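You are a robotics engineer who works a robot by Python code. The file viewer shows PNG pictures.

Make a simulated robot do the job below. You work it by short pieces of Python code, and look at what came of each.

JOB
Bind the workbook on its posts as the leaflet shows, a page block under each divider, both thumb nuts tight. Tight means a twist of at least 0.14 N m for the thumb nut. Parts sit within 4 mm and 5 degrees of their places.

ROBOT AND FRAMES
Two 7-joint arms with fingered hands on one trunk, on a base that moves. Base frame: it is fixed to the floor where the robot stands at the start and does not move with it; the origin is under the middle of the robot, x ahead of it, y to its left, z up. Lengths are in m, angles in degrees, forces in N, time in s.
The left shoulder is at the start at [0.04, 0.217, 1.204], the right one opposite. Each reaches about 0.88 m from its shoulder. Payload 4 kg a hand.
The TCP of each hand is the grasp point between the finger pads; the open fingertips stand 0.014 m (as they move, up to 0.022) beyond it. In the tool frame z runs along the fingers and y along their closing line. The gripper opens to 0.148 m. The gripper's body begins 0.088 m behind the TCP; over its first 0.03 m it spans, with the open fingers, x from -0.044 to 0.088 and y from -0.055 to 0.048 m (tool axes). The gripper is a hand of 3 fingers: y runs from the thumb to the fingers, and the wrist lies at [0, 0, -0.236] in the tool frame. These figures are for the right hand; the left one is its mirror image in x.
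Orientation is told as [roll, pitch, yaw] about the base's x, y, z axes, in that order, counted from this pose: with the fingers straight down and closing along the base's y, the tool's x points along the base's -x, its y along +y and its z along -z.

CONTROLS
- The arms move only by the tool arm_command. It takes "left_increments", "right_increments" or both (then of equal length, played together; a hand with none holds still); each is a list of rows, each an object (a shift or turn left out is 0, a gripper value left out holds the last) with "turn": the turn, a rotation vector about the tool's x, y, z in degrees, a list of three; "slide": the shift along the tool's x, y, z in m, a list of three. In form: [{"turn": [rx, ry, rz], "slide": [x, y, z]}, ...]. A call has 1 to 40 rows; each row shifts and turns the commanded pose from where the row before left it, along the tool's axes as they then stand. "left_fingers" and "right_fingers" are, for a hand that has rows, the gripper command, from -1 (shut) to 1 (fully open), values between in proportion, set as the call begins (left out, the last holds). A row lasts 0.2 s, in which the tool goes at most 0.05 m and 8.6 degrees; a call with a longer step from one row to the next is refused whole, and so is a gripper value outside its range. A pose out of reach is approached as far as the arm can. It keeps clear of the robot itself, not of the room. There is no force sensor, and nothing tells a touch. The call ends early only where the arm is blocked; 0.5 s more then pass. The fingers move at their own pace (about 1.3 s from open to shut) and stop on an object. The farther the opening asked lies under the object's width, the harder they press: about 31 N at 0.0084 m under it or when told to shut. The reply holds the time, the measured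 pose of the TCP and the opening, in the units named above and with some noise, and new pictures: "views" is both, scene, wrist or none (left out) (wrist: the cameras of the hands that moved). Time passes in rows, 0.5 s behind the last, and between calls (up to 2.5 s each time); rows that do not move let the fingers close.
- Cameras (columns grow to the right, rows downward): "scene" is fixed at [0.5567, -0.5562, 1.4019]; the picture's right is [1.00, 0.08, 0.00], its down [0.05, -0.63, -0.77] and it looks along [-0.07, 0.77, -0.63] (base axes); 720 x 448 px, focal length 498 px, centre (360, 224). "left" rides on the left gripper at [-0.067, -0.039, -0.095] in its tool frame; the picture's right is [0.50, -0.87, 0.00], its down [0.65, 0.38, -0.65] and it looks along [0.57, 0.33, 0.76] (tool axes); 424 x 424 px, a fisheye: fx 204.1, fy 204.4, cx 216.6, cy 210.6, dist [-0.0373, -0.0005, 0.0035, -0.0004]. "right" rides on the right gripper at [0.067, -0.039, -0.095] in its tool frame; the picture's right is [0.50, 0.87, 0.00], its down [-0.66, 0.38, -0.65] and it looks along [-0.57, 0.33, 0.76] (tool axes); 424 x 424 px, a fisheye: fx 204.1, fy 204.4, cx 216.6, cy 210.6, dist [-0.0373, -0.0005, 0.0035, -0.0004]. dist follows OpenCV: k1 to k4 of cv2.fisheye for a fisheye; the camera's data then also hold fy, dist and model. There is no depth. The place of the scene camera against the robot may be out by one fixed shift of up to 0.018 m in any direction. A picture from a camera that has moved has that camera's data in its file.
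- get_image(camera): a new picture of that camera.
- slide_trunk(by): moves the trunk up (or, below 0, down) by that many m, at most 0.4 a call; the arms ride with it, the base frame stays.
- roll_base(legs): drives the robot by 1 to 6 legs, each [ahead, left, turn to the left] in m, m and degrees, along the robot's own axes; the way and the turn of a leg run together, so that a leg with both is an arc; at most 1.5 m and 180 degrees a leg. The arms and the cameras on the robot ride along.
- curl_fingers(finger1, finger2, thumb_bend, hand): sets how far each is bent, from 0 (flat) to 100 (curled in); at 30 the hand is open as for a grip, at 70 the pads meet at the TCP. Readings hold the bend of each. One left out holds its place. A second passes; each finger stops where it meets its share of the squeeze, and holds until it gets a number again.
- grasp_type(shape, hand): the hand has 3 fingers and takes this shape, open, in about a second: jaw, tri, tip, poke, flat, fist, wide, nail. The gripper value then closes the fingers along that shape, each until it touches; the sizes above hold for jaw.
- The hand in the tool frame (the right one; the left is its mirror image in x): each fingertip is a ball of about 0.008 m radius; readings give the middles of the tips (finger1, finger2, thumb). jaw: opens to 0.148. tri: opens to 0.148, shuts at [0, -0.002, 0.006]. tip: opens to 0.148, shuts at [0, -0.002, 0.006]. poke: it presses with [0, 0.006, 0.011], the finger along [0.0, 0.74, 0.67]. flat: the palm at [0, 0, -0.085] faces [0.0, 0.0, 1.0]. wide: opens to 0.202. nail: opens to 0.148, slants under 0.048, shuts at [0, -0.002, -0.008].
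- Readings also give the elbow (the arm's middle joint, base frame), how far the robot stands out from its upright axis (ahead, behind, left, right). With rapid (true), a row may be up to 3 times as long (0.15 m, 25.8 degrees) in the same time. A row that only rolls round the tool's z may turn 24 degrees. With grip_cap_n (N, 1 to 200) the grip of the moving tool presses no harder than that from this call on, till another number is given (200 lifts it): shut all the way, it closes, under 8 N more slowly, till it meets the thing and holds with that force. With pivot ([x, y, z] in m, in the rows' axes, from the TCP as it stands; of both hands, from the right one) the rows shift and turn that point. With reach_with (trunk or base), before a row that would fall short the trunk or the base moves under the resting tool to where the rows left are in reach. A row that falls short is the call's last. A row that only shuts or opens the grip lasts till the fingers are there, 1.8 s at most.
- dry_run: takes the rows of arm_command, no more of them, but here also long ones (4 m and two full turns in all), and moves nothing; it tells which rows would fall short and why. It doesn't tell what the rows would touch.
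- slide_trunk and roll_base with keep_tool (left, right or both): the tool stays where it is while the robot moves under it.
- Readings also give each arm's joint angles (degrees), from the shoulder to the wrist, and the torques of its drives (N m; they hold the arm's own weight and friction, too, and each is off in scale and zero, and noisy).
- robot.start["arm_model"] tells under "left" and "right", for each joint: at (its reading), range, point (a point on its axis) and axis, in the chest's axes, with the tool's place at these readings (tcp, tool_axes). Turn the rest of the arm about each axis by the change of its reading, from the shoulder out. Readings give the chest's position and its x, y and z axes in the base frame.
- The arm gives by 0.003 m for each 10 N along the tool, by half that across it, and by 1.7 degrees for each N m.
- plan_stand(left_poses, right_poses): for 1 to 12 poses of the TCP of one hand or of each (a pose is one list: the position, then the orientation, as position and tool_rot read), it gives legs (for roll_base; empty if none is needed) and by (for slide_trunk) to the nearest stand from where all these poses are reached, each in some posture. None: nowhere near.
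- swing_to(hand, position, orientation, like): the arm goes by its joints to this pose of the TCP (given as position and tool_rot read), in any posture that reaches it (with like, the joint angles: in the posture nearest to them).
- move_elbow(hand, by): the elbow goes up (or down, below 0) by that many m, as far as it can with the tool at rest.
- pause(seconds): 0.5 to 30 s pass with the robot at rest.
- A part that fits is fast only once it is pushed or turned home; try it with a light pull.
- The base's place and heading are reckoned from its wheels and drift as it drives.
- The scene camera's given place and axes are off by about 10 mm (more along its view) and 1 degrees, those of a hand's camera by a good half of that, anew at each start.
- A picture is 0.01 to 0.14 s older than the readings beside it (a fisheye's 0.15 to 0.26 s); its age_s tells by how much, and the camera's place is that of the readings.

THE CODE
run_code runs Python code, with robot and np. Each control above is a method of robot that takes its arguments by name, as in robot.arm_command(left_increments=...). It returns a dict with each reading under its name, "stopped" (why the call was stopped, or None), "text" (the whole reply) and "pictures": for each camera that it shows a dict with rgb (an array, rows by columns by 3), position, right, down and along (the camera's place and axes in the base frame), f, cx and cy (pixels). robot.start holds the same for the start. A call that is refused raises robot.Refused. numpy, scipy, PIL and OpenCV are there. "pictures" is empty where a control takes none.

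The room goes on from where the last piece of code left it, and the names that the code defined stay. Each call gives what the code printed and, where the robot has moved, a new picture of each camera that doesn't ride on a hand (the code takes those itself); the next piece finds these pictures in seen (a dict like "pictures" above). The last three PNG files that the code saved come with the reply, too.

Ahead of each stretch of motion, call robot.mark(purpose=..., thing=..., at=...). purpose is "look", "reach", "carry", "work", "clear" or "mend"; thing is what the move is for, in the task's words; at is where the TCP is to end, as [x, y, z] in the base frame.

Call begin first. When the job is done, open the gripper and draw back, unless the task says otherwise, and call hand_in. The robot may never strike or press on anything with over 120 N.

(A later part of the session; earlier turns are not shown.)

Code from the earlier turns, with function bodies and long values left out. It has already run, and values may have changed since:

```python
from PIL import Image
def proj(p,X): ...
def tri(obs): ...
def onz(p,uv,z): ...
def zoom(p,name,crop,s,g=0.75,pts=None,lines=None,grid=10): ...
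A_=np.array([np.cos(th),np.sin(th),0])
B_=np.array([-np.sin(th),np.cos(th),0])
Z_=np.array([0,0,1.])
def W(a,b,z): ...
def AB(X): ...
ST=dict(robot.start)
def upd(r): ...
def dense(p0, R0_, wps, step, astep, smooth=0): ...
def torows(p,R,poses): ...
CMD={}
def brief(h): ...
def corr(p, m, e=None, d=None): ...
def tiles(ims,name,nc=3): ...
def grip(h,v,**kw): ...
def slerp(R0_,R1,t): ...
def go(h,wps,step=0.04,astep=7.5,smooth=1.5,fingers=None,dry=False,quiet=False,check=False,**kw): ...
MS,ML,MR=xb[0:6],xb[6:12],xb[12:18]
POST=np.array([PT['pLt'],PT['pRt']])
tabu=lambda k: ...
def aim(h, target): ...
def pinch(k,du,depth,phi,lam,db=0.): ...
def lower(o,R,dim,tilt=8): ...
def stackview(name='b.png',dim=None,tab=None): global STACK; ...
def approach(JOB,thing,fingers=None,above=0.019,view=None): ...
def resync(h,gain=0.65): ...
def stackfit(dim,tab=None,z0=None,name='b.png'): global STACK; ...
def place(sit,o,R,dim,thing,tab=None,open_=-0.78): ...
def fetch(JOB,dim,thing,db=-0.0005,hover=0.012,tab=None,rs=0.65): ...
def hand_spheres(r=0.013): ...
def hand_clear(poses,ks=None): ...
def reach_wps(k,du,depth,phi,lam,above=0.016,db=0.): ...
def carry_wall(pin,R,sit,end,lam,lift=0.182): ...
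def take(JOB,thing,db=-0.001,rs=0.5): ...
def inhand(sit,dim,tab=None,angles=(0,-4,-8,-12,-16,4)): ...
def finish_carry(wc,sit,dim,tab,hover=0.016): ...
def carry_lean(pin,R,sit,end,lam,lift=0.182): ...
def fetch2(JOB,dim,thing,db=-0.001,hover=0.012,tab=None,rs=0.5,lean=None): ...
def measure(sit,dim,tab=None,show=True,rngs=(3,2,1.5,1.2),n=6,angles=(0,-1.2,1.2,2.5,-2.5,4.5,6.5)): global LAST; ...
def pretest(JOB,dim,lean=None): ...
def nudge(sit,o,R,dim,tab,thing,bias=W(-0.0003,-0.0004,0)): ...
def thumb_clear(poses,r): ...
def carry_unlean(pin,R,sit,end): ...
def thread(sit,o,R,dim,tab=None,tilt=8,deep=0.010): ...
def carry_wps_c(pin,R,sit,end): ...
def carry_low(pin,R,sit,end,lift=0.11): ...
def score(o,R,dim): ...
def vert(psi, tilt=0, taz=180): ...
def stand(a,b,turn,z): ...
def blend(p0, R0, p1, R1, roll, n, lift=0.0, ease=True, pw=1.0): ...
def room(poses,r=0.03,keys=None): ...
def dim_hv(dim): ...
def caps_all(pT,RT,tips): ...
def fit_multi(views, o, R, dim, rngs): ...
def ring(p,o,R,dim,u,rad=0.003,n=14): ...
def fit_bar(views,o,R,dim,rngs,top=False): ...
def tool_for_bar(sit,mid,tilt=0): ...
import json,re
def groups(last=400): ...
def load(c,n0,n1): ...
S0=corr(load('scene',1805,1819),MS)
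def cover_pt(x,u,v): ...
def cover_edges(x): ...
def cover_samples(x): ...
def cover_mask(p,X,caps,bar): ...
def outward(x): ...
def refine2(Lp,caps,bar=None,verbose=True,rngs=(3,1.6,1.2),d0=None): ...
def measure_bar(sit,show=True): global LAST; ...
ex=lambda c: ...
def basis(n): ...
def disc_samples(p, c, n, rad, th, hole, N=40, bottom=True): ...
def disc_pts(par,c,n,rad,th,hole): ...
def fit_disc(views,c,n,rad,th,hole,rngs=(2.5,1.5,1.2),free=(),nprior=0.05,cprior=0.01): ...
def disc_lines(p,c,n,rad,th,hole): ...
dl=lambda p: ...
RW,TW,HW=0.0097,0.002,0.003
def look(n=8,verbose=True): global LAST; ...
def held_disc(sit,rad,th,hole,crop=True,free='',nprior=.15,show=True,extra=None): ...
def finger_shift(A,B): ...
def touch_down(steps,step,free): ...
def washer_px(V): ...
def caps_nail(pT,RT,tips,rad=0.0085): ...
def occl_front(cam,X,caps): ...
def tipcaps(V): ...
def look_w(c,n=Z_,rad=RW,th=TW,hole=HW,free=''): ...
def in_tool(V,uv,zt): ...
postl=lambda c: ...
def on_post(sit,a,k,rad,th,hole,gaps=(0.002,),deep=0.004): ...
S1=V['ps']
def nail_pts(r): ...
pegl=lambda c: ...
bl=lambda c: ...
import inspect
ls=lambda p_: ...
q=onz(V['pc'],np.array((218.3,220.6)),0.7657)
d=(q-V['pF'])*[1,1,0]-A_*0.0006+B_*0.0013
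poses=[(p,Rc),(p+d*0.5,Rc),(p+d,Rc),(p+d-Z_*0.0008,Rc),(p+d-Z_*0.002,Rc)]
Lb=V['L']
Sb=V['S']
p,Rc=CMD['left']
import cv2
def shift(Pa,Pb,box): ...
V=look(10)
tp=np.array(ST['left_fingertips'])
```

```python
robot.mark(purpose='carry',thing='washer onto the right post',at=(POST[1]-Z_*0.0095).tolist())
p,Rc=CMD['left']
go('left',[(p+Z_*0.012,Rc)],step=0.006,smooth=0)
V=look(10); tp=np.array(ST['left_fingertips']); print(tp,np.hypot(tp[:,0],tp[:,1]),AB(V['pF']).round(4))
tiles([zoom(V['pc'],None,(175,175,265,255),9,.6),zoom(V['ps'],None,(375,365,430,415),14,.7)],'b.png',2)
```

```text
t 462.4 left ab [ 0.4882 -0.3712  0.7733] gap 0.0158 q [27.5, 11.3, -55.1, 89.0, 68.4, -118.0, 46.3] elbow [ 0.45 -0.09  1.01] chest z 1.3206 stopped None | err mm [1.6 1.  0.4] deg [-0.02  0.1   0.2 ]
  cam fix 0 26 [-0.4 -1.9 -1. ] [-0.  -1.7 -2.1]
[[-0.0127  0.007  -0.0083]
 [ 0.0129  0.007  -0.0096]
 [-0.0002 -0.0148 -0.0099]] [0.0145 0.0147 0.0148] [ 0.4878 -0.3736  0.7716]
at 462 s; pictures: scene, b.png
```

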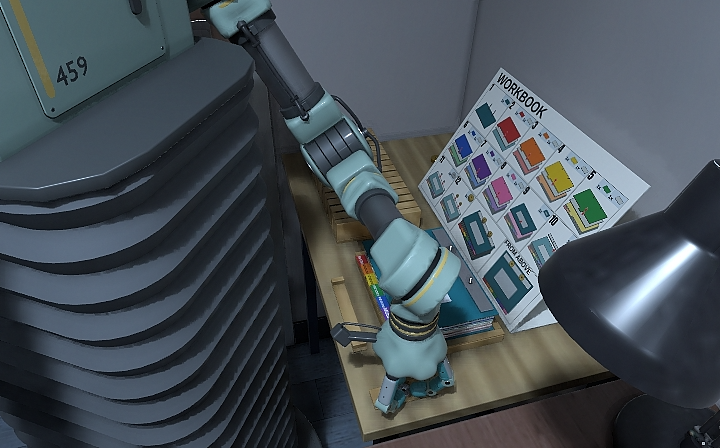

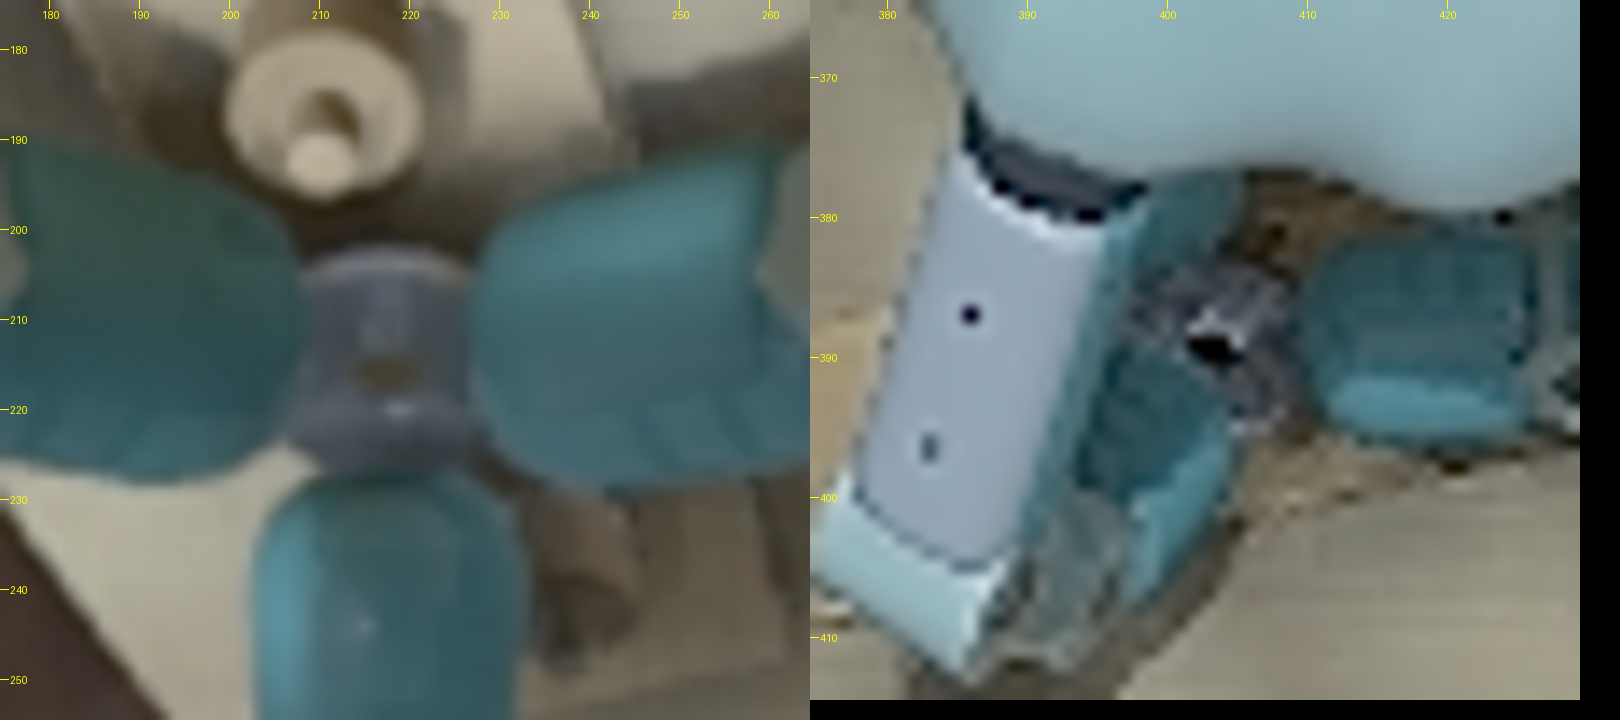

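```python
cW=np.array([0,0.0004,-0.001]); sitW=(cW,np.array([0,0,-1.]))
Rp_=vert(-120); p,Rc=CMD['left']; off=p-V['pT']; print(AB(off)*1000)
end=POST[1]+Z_*(0.002+0.008)-Rp_@cW+off
w=[(p+Z_*0.058-B_*0.002,Rc,0.018),(W(0.51,-0.352,0.848),slerp(Rc,Rp_,.2)),(end+W(-.012,-.010,0.008),Rp_),(end,Rp_,0.008)]
print(room(dense(p,Rc,w,0.03,7,1.5)[1:],0.0147)); assert go('left',w,step=0.03,astep=7,dry=True)
go('left',w,step=0.03,astep=7)
sitW2,a=held_disc(sitW,RW,TW,HW,extra=postl,nprior=.05); print('disc - post mm',(AB(a[0]-POST[1])*1000).round(1))
```

```text
[-1.3925 -0.6062  0.4751]
{'stack': 0.02, 'tabs': 0.016, 'table': 0.031, 'postL': 0.045, 'postR': 0.011, 'bar': 0.021, 'tray': 0.027, 'board': 0.029, 'desk': 0.045, 'lamp': 0.045}
14 every row is in reach
t 465.6 left ab [ 0.6414 -0.2404  0.8418] gap 0.0158 q [30.7, 31.5, -40.5, 95.3, 85.6, -123.1, -7.0] elbow [0.52 0.01 1.06] chest z 1.3199 stopped None | err mm [ 1.5  0.4 -0.2] deg [-0.09  0.05  0.3 ]
  cam fix 0 67 [-1.6 -1.6  0.5] [-1.   3.8 -2.2]
  disc top [ 0.6383 -0.2408  0.8464] normal [ 0.071 -0.005  0.997] [0.0097 0.002 ] [(39, 0.57), (9, 0.88)] in hand [-1.8 -0.3 -3.9] tips [[-0.0127, 0.007, -0.0083], [0.0129, 0.007, -0.0096], [-0.0002, -0.0148, -0.0099]]
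disc - post mm [-2.8 -0.3 13.9]
at 466 s; pictures: scene, a.png
```

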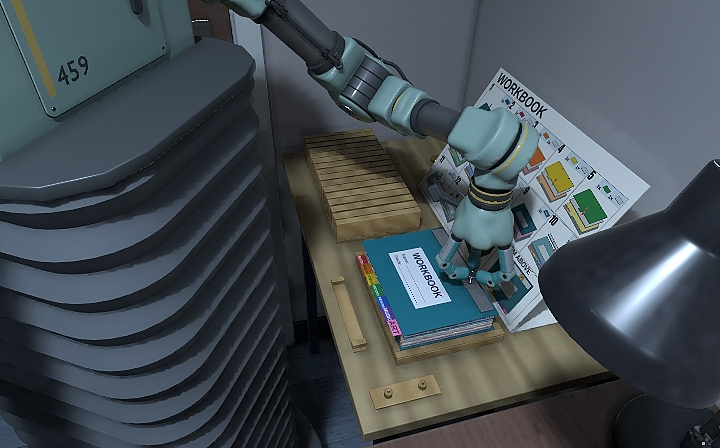

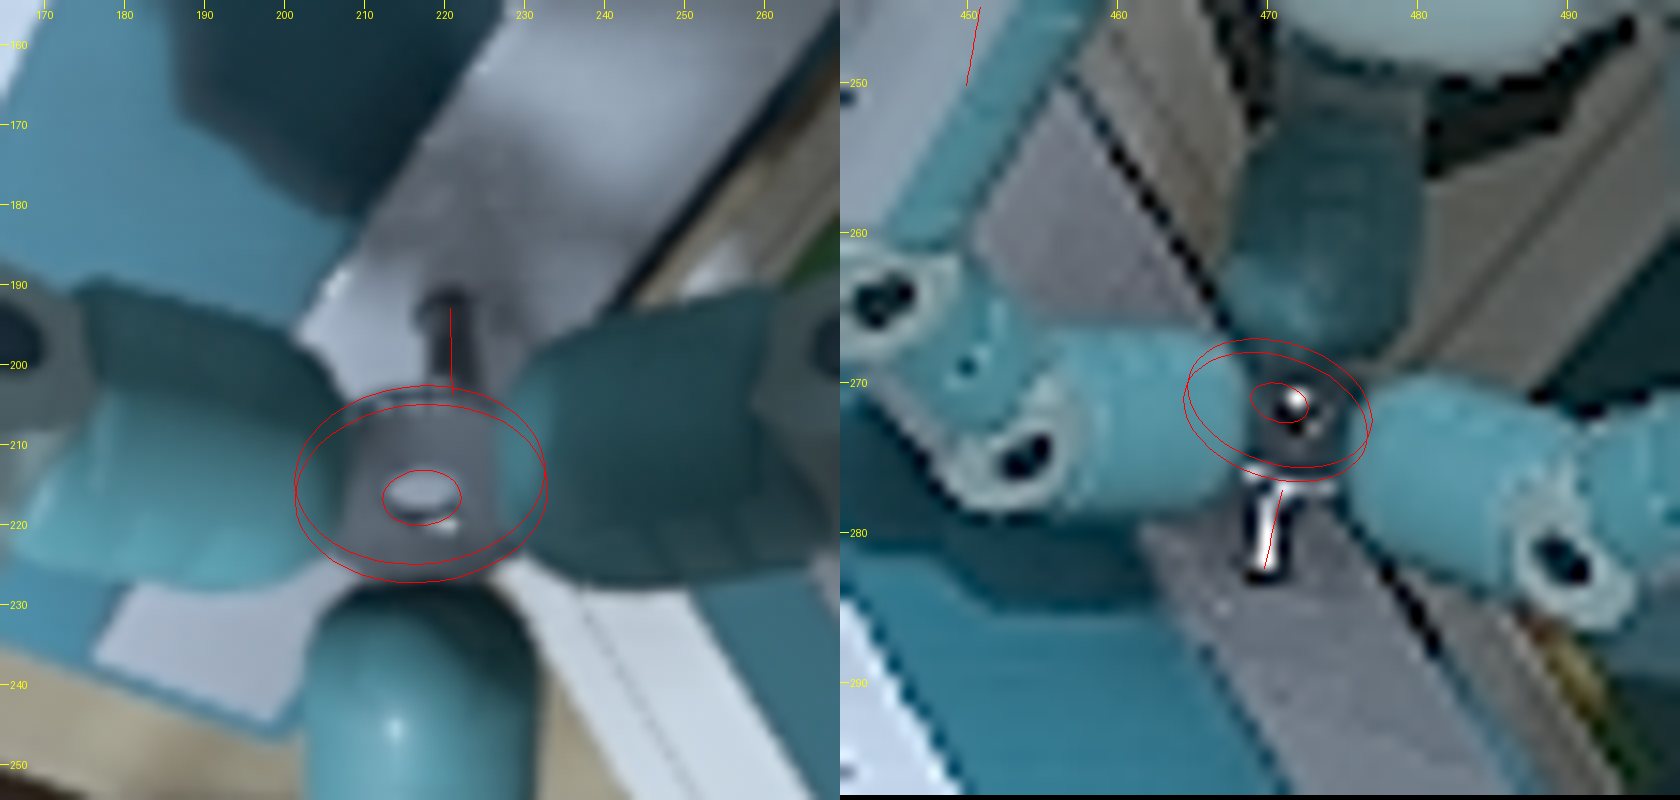

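```python
V=LAST
c,e=tri([(V['pc'],np.array((217.3,215.6))),(V['ps'],np.array((472,272.)))]); print((AB(c-POST[1])*1000).round(1),e,(V['RF'].T@(c-V['pF'])*1000).round(1))
for zt in (0,-0.001,-0.002):
    cc=V['pF']+V['RF']@in_tool(V,(217.3,215.6),zt); print(zt,(in_tool(V,(217.3,215.6),zt)*1000).round(1),(AB(cc-POST[1])*1000).round(1),proj(V['ps'],cc).round(1))
print((AB(V['pF']-POST[1])*1000).round(1),(AB(V['pT']-POST[1])*1000).round(1),(AB(V['X'].mean(0)-POST[1])*1000).round(1))
```

```text
[-1.6 -1.  12.4] [array([1. , 0.9]), array([-0.5,  0.2])] [-0.4 -0.3 -2.4]
0 [0.6 1.  0. ] [-1.4 -2.5 10. ] [471.8 274. ]
-0.001 [-0.2  0.5 -1. ] [-1.9 -1.7 11. ] [471.4 273.2]
-0.002 [-1.   0.1 -2. ] [-2.3 -0.9 12. ] [471.1 272.5]
[-1.4 -1.4 10. ] [0.7 0.4 9.6] [-1.3 -1.2 19.2]
at 466 s; pictures: none, as the robot has not moved
```

```python
p,Rc=CMD['left']
go('left',[(p+W(0.0012,0.0010,-0.0068),Rc)],step=0.004,smooth=1)
V=look(14)
cc=V['pF']+V['RF']@in_tool(V,(217.3,215.6),-0.0012); print((AB(cc-POST[1])*1000).round(1),(AB(V['pF']-POST[1])*1000).round(1),(AB(V['pT']-POST[1])*1000).round(1))
u=proj(V['ps'],cc).astype(int); ls=lambda c:disc_lines(c,cc,Z_,RW,TW,HW)+postl(c)
tiles([zoom(V['pc'],None,(190,185,245,240),14,.7,lines=ls(V['pc'])),zoom(V['ps'],None,(u[0]-16,u[1]-14,u[0]+16,u[1]+18),24,.7,lines=ls(V['ps']))],'a.png',2)
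tiles([zoom(V['pc'],None,(190,185,245,240),14,.7),zoom(V['ps'],None,(u[0]-16,u[1]-14,u[0]+16,u[1]+18),24,.7)],'b.png',2)
```

```text
t 466.6 left ab [ 0.6423 -0.2384  0.836 ] gap 0.0158 q [30.2, 31.3, -40.3, 94.3, 84.2, -121.8, -8.6] elbow [0.52 0.01 1.05] chest z 1.3199 stopped None | err mm [1.2 1.4 0.8] deg [ 0.04 -0.14  0.3 ]
  cam fix 0 65 [ 0.5 -0.8  1.9] [ 0.1  3.5 -1.3]
[0.7 0.4 5.2] [1.3 0.6 4. ] [1.2 1.4 2.3]
at 467 s; pictures: scene, a.png, b.png
```

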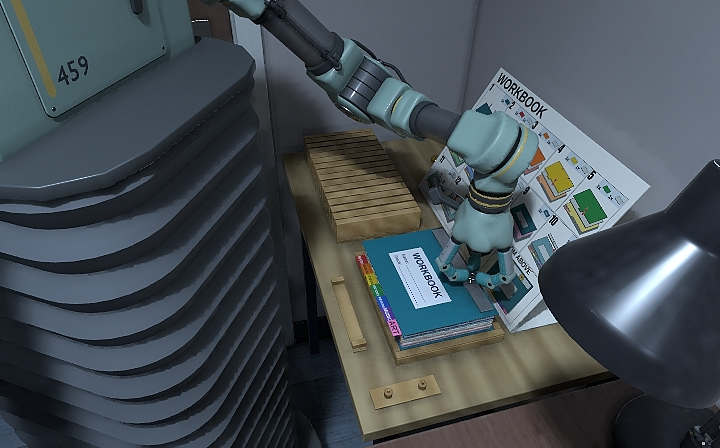

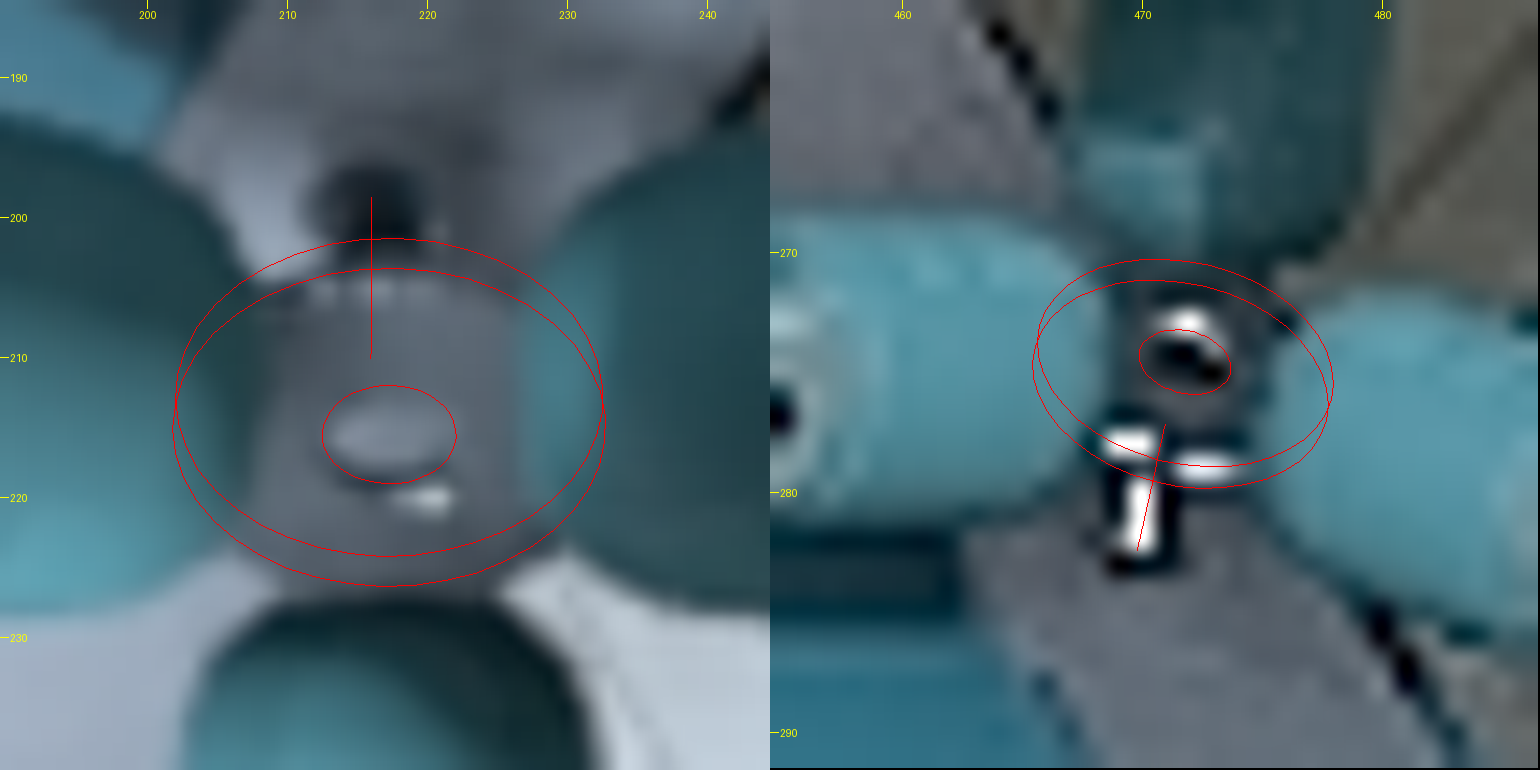

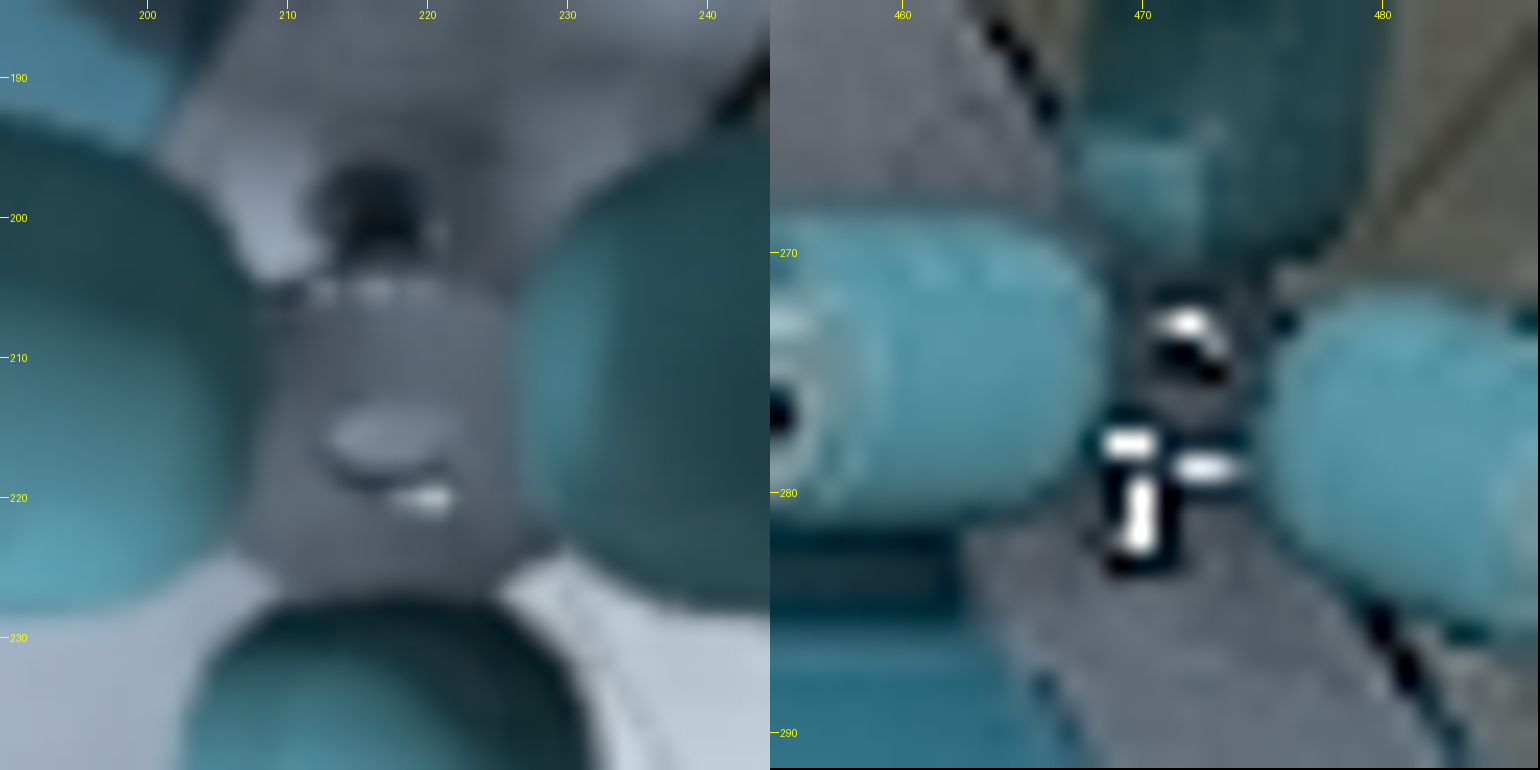

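```python
p,Rc=CMD['left']; d=W(-0.0005,-0.0003,-0.0085)
go('left',[(p+d*[1,1,0.2],Rc),(p+d,Rc)],step=0.003,smooth=1)
V=look(12)
cc=V['pF']+V['RF']@in_tool(V,(217.3,215.6),-0.0012); print((AB(cc-POST[1])*1000).round(1),(AB(V['pF']-POST[1])*1000).round(1),(AB(V['pT']-POST[1])*1000).round(1),ST['left_fingertips'],ST['left_joint torques'])
tiles([zoom(V['pc'],None,(190,185,245,240),14,.7),zoom(V['ps'],None,(u[0]-16,u[1]-14,u[0]+16,u[1]+18),24,.7)],'b.png',2)
```

```text
t 467.7 left ab [ 0.6424 -0.2392  0.8269] gap 0.0158 q [29.6, 30.9, -40.2, 93.3, 82.5, -120.2, -10.2] elbow [0.52 0.01 1.05] chest z 1.3199 stopped None | err mm [1.9 0.9 0.2] deg [-0.01 -0.22  0.3 ]
  cam fix 0 60 [ 0.2 -1.1  0.9] [-0.4  1.6 -2.8]
[ 0.2  0.7 -2.8] [ 0.8  0.9 -4. ] [ 1.   2.1 -4.9] [[-0.0127, 0.007, -0.0083], [0.0129, 0.007, -0.0096], [-0.0002, -0.0148, -0.0099]] [12.23, 5.09, 6.61, 3.73, -0.46, 0.05, -0.07]
at 468 s; pictures: scene, b.png
```

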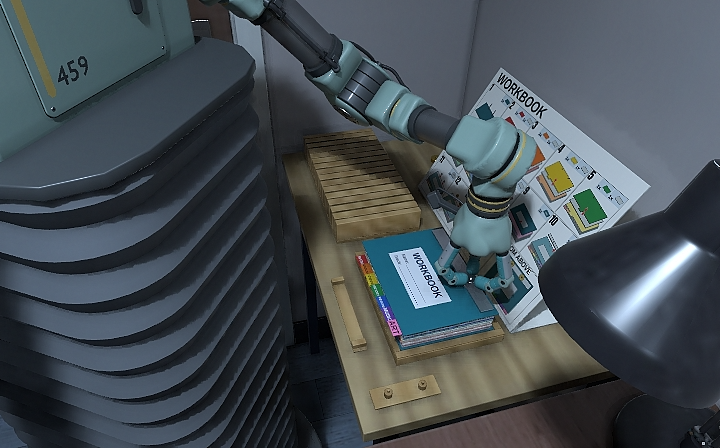

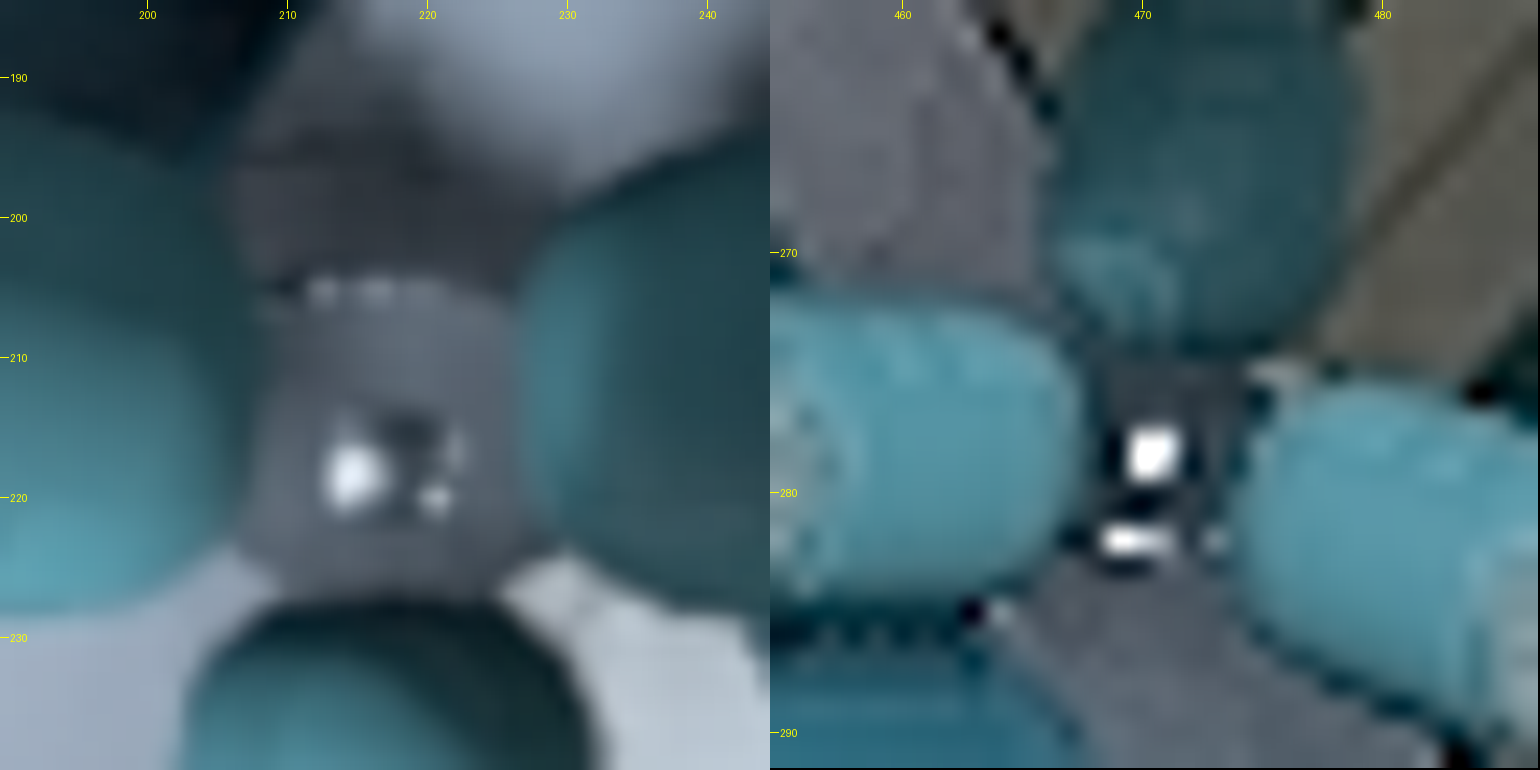

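```python
p,Rc=CMD['left']; d=W(-.0003,-.0005,0); d[2]=0.8228-(V['pF'][2]+V['pT'][2])/2
go('left',[(p+d,Rc)],step=0.0035,smooth=1)
V=look(6); zoom(V['pc'],'b.png',(180,180,260,250),8,.7)
p,Rc=CMD['left']
robot.mark(purpose='clear',thing='washer',at=(p+Z_*0.028).tolist())
poses=[(p,Rc)]*4+dense(p,Rc,[(p+Z_*0.028,Rc)],0.009,5,1)
r=upd(robot.arm_command(left_increments=torows(p,Rc,poses),left_fingers=-0.55)); CMD['left']=poses[-1]; brief('left')
V=look(12); c=POST[1].copy(); c[2]=0.8225
a,s=fit_disc([(V['pc'],1,tipcaps(V)),(V['ps'],1.5,tipcaps(V))],c,Z_,RW,TW,None,nprior=.1); print((AB(a[0]-c)*1000).round(1),AB(a[1]).round(3),s)
u=proj(V['ps'],c).astype(int)
tiles([zoom(V['pc'],None,(170,150,270,240),8,.7,lines=disc_lines(V['pc'],*a)),zoom(V['ps'],None,(u[0]-26,u[1]-28,u[0]+26,u[1]+20),15,.7,lines=disc_lines(V['ps'],*a))],'a.png',2)
```

```text
t 468.6 left ab [ 0.6428 -0.2409  0.8233] gap 0.0158 q [29.3, 30.4, -40.2, 92.2, 81.3, -119.1, -11.4] elbow [0.52 0.01 1.05] chest z 1.3199 stopped None | err mm [ 2.5 -0.3  1.8] deg [ 0.04 -0.14  0.1 ]
  cam fix 0 56 [ 0.4 -1.3  1.2] [ 0.4  3.1 -2.5]
t 471.7 left ab [ 0.6423 -0.2411  0.8502] gap 0.0318 q [31.6, 32.3, -41.3, 96.3, 87.2, -123.9, -5.5] elbow [0.53 0.02 1.06] chest z 1.3199 stopped None | err mm [ 2.  -0.5  0.7] deg [ 0.04 -0.14  0.1 ]
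  cam fix 0 67 [ 0.3 -0.6 -0.9] [-0.3  2.2 -1.8]
[0.7 0.8 0.9] [0.113 0.152 0.982] [(48, 0.72), (24, 0.73)]
at 472 s; pictures: scene, b.png, a.png
```

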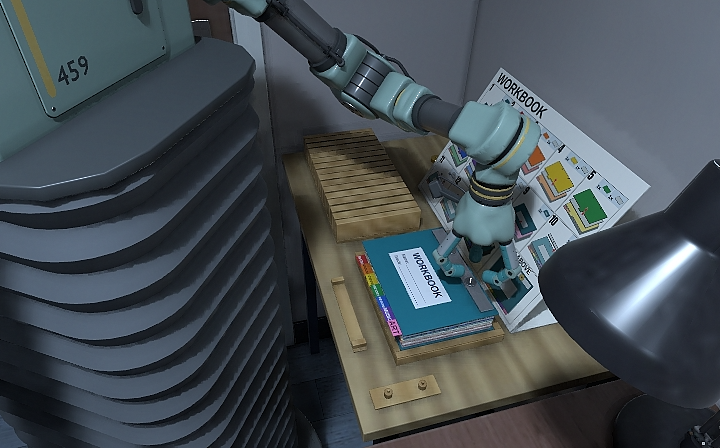

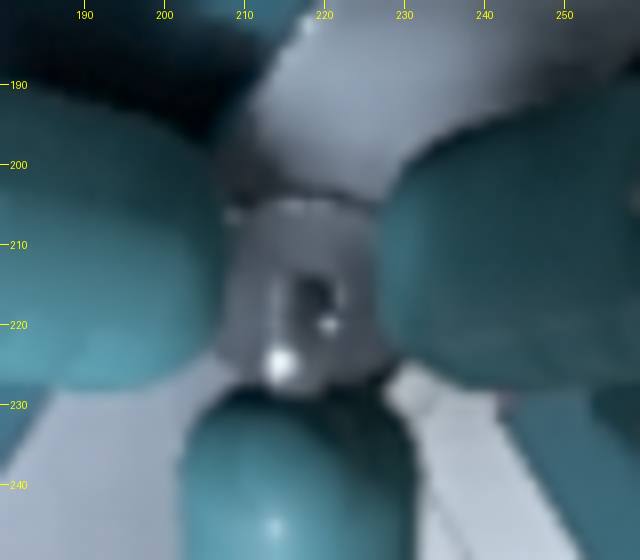

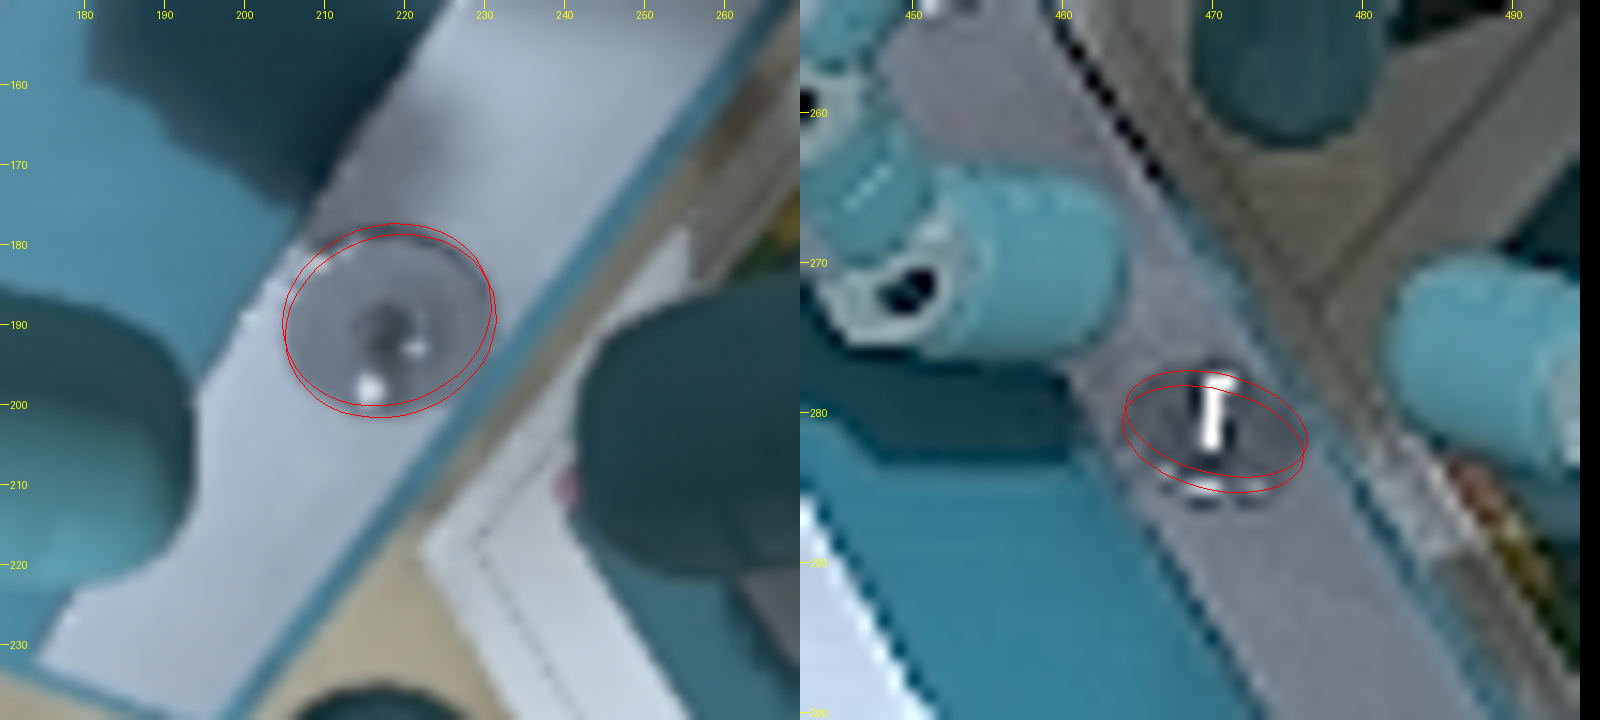

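```python
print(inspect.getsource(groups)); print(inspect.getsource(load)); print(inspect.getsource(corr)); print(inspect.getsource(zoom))
G=groups(0)
for k,ns in G:
    if k[0]=='left' and len(ns)>=1 and AB(np.array(k[1]))[1]>-0.05: print(k[0],AB(np.array(k[1])).round(3),ns[0],ns[-1],len(ns))
```

```text
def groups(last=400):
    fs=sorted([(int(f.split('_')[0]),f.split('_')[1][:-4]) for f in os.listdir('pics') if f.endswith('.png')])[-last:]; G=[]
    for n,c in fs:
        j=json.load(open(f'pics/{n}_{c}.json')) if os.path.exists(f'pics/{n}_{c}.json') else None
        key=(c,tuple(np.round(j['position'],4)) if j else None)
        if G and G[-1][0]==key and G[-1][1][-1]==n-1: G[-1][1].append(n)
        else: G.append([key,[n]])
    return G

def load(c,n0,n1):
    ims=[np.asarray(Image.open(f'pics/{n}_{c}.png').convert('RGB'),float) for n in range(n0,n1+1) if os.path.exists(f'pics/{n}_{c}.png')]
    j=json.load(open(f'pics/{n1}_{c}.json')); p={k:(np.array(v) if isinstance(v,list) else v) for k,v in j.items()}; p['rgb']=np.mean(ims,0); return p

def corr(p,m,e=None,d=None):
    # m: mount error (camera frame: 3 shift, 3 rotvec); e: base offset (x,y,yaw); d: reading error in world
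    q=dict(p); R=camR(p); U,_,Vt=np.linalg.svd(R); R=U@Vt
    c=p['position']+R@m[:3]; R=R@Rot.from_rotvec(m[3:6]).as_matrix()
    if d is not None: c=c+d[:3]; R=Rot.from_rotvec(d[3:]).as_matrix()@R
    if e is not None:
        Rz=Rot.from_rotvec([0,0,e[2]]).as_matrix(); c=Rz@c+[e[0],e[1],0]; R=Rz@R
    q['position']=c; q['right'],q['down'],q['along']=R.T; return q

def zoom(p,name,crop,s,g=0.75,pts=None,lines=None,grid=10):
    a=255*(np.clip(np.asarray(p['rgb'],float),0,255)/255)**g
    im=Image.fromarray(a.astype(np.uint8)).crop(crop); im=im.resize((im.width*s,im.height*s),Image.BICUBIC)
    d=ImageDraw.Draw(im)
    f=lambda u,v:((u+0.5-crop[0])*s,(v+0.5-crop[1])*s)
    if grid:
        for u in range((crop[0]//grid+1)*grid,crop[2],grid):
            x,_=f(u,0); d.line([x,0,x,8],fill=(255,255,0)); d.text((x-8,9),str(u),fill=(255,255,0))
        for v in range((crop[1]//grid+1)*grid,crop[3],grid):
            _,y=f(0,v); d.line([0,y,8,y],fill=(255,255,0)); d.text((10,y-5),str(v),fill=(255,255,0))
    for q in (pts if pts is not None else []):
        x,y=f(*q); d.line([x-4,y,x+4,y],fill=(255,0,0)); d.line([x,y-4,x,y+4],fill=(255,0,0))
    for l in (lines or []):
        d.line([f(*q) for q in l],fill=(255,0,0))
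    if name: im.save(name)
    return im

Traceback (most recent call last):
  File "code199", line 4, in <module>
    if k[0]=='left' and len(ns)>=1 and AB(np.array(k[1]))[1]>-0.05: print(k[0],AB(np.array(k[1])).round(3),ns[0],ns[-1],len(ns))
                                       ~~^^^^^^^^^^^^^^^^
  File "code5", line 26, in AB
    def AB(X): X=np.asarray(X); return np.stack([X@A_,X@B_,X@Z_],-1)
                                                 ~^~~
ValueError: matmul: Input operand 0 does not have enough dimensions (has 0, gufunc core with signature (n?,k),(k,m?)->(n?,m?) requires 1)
at 472 s; pictures: none, as the robot has not moved
```

```python
N1=W(0.815,0.155,0.766); N2=W(0.762,0.203,0.766)
cands=[]
for k,ns in G:
    if k[0] in('left','right') and k[1] is not None:
        j=json.load(open(f'pics/{ns[-1]}_{k[0]}.json')); p={kk:(np.array(v) if isinstance(v,list) else v) for kk,v in j.items()}
        d=N1-p['position']; ang=np.degrees(np.arccos(d@p['along']/np.linalg.norm(d)))
        if ang<62 and AB(p['position'])[1]>-0.02: cands.append((k[0],ns[0],ns[-1])); print(k[0],AB(p['position']).round(3),ns[0],ns[-1],len(ns),round(ang),proj(p,N1).round(),proj(p,N2).round(),round(np.linalg.norm(d),3))
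```

```text
left [ 0.432 -0.013  1.165] 130 137 8 24 [155. 151.] [180. 152.] 0.578
left [0.418 0.084 1.068] 147 154 8 28 [290. 143.] [305. 122.] 0.504
left [0.418 0.084 1.068] 164 208 45 28 [290. 143.] [305. 122.] 0.504
left [0.418 0.084 1.068] 210 211 2 28 [290. 143.] [305. 122.] 0.504
left [0.44  0.065 0.998] 214 222 9 30 [309. 156.] [327. 132.] 0.45
left [0.44  0.065 0.998] 235 265 31 30 [309. 156.] [327. 132.] 0.45
left [0.477 0.057 1.034] 268 276 9 32 [328. 219.] [344. 191.] 0.442
left [0.478 0.057 1.017] 287 295 9 33 [331. 223.] [349. 195.] 0.431
left [0.478 0.056 1.014] 307 315 9 33 [332. 224.] [350. 196.] 0.43
left [0.478 0.065 1.039] 325 333 9 33 [333. 216.] [351. 189.] 0.443
left [0.48  0.067 1.192] 358 367 10 28 [309. 176.] [321. 153.] 0.549
left [0.473 0.024 1.205] 371 371 1 33 [307. 136.] [307. 111.] 0.572
left [0.473 0.024 1.205] 382 391 10 33 [307. 136.] [307. 111.] 0.572
left [0.473 0.024 1.205] 402 402 1 33 [307. 136.] [307. 111.] 0.572
left [0.392 0.241 1.05 ] 541 547 7 21 [270. 262.] [283. 244.] 0.517
left [0.392 0.241 1.05 ] 557 557 1 21 [270. 262.] [283. 244.] 0.517
left [0.393 0.242 1.025] 560 566 7 23 [271. 270.] [284. 252.] 0.503
left [0.395 0.242 1.206] 583 588 6 13 [261. 218.] [270. 200.] 0.615
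left [0.484 0.046 1.028] 676 682 7 39 [352. 213.] [371. 187.] 0.436
left [0.484 0.046 1.028] 690 690 1 39 [352. 213.] [371. 187.] 0.436
left [0.48  0.022 1.03 ] 756 756 1 39 [353. 210.] [371. 183.] 0.447
left [0.484 0.104 1.035] 854 860 7 27 [310. 225.] [327. 197.] 0.43
left [0.484 0.104 1.035] 868 868 1 27 [310. 225.] [327. 197.] 0.43
left [0.451 0.133 1.047] 919 919 1 26 [307. 232.] [323. 208.] 0.46
left [0.479 0.144 1.032] 985 985 1 22 [290. 238.] [305. 211.] 0.429
left [0.46  0.305 1.039] 1037 1043 7 12 [198. 251.] [202. 229.] 0.472
left [0.46  0.305 1.039] 1057 1057 1 12 [198. 251.] [202. 229.] 0.472
left [0.458 0.295 1.198] 1068 1073 6 9 [186. 206.] [188. 184.] 0.578
left [0.47  0.304 1.027] 1147 1153 7 11 [221. 248.] [229. 227.] 0.458
left [0.47  0.304 1.027] 1163 1163 1 11 [221. 248.] [229. 227.] 0.458
left [0.512 0.172 1.049] 1213 1219 7 17 [277. 225.] [292. 196.] 0.415
left [0.512 0.172 1.049] 1227 1227 1 17 [277. 225.] [292. 196.] 0.415
left [0.473 0.288 1.027] 1295 1301 7 12 [237. 249.] [248. 227.] 0.45
left [0.473 0.288 1.027] 1309 1309 1 12 [237. 249.] [248. 227.] 0.45
left [0.481 0.087 1.032] 1443 1449 7 31 [325. 221.] [343. 194.] 0.432
left [0.481 0.087 1.032] 1461 1461 1 31 [325. 221.] [343. 194.] 0.432
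left [0.48  0.155 1.044] 1528 1534 7 16 [248. 257.] [257. 228.] 0.435
left [0.48  0.155 1.044] 1544 1544 1 16 [248. 257.] [257. 228.] 0.435
left [0.482 0.154 1.017] 1548 1554 7 19 [255. 264.] [265. 235.] 0.417
left [0.482 0.199 1.04 ] 1574 1579 6 18 [276. 238.] [291. 213.] 0.434
left [0.482 0.27  1.032] 1644 1650 7 14 [246. 252.] [258. 229.] 0.441
left [0.482 0.27  1.032] 1658 1658 1 14 [246. 252.] [258. 229.] 0.441
left [0.481 0.22  1.039] 1723 1729 7 17 [268. 241.] [282. 217.] 0.437
left [0.48  0.219 1.038] 1741 1741 1 17 [268. 242.] [283. 218.] 0.436
at 472 s; pictures: none, as the robot has not moved
```

```python
ims=[]; PV={}
for n0,n1 in ((235,265),(1213,1219),(1295,1301),(1644,1650),(1723,1729),(1548,1554),(1147,1153),(1574,1579)):
    p=corr(load('left',n0,n1),ML); PV[n0]=p; u=((proj(p,N1)+proj(p,N2))/2).astype(int)
    ims.append(zoom(p,None,(u[0]-26,u[1]-26,u[0]+26,u[1]+26),8,.6,pts=[proj(p,N1),proj(p,N2)]))
tiles(ims,'a.png',4)
Sx=V['ps']; tiles([zoom(Sx,None,(415,140,455,175),20,.6,pts=[proj(Sx,N2)]),zoom(corr(S0,MS) if 'd' not in S0 else S0,None,(415,140,455,175),20,.6)],'b.png',2)
```

```text
at 472 s; pictures: a.png, b.png
```

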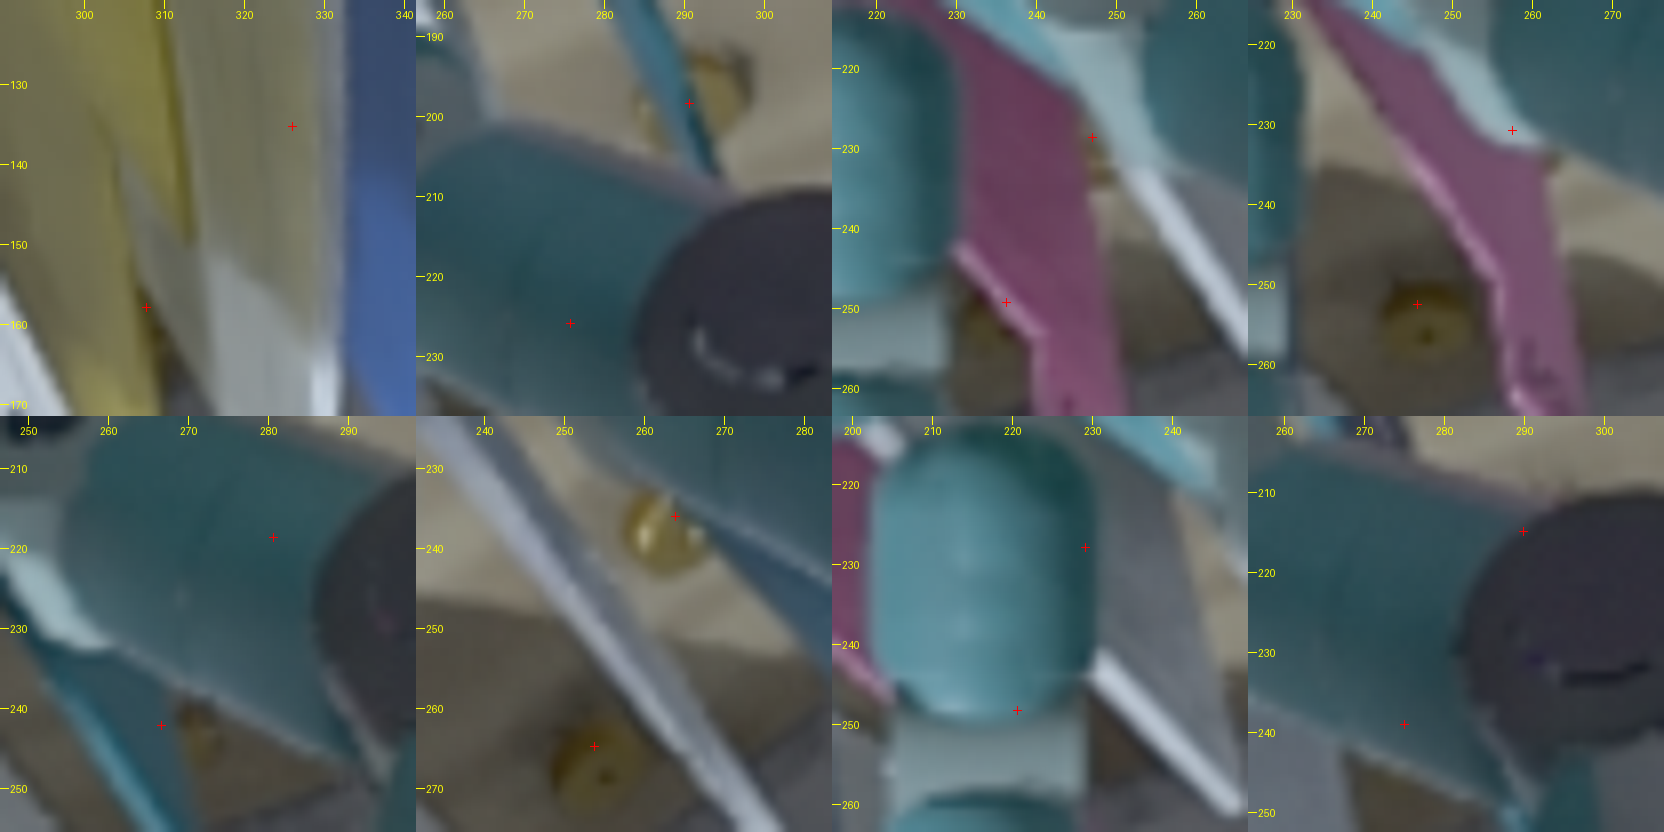

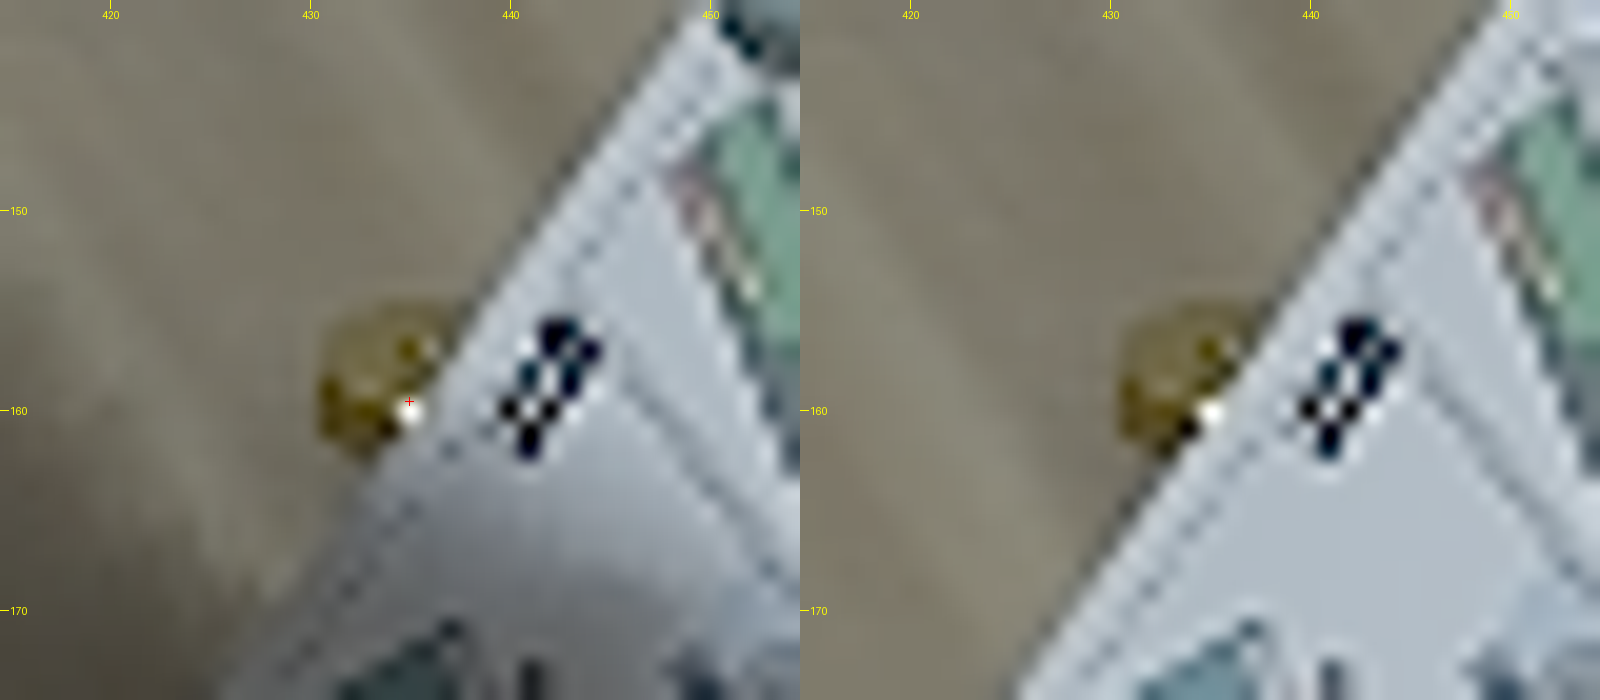

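```python
def rect_leaf(p,b0,b1,s0,s1,res=0.0004,g=.7):
    bs=np.arange(b0,b1,-res); L=np.hypot(.149,.261); ss=np.arange(s0,s1,-res)
    Bq,Sq=np.meshgrid(bs,ss); X=(0.687+0.149*Sq/L)[...,None]*A_+Bq[...,None]*B_+(0.763+0.261*Sq/L)[...,None]*Z_
    uv=proj(p,X.reshape(-1,3)).reshape(X.shape[:2]+(2,)).astype(np.float32)
    im=cv2.remap(np.asarray(p['rgb'],np.float32),uv[...,0],uv[...,1],cv2.INTER_CUBIC)
    return Image.fromarray((255*(np.clip(im,0,255)/255)**g).astype(np.uint8))
rect_leaf(V['pc'],0.0,-0.315,0.2,0,0.00025).save('a.png')
rect_leaf(S1,0.115,-0.315,0.305,0,0.0003).save('b.png')
```

```text
at 472 s; pictures: a.png, b.png
```

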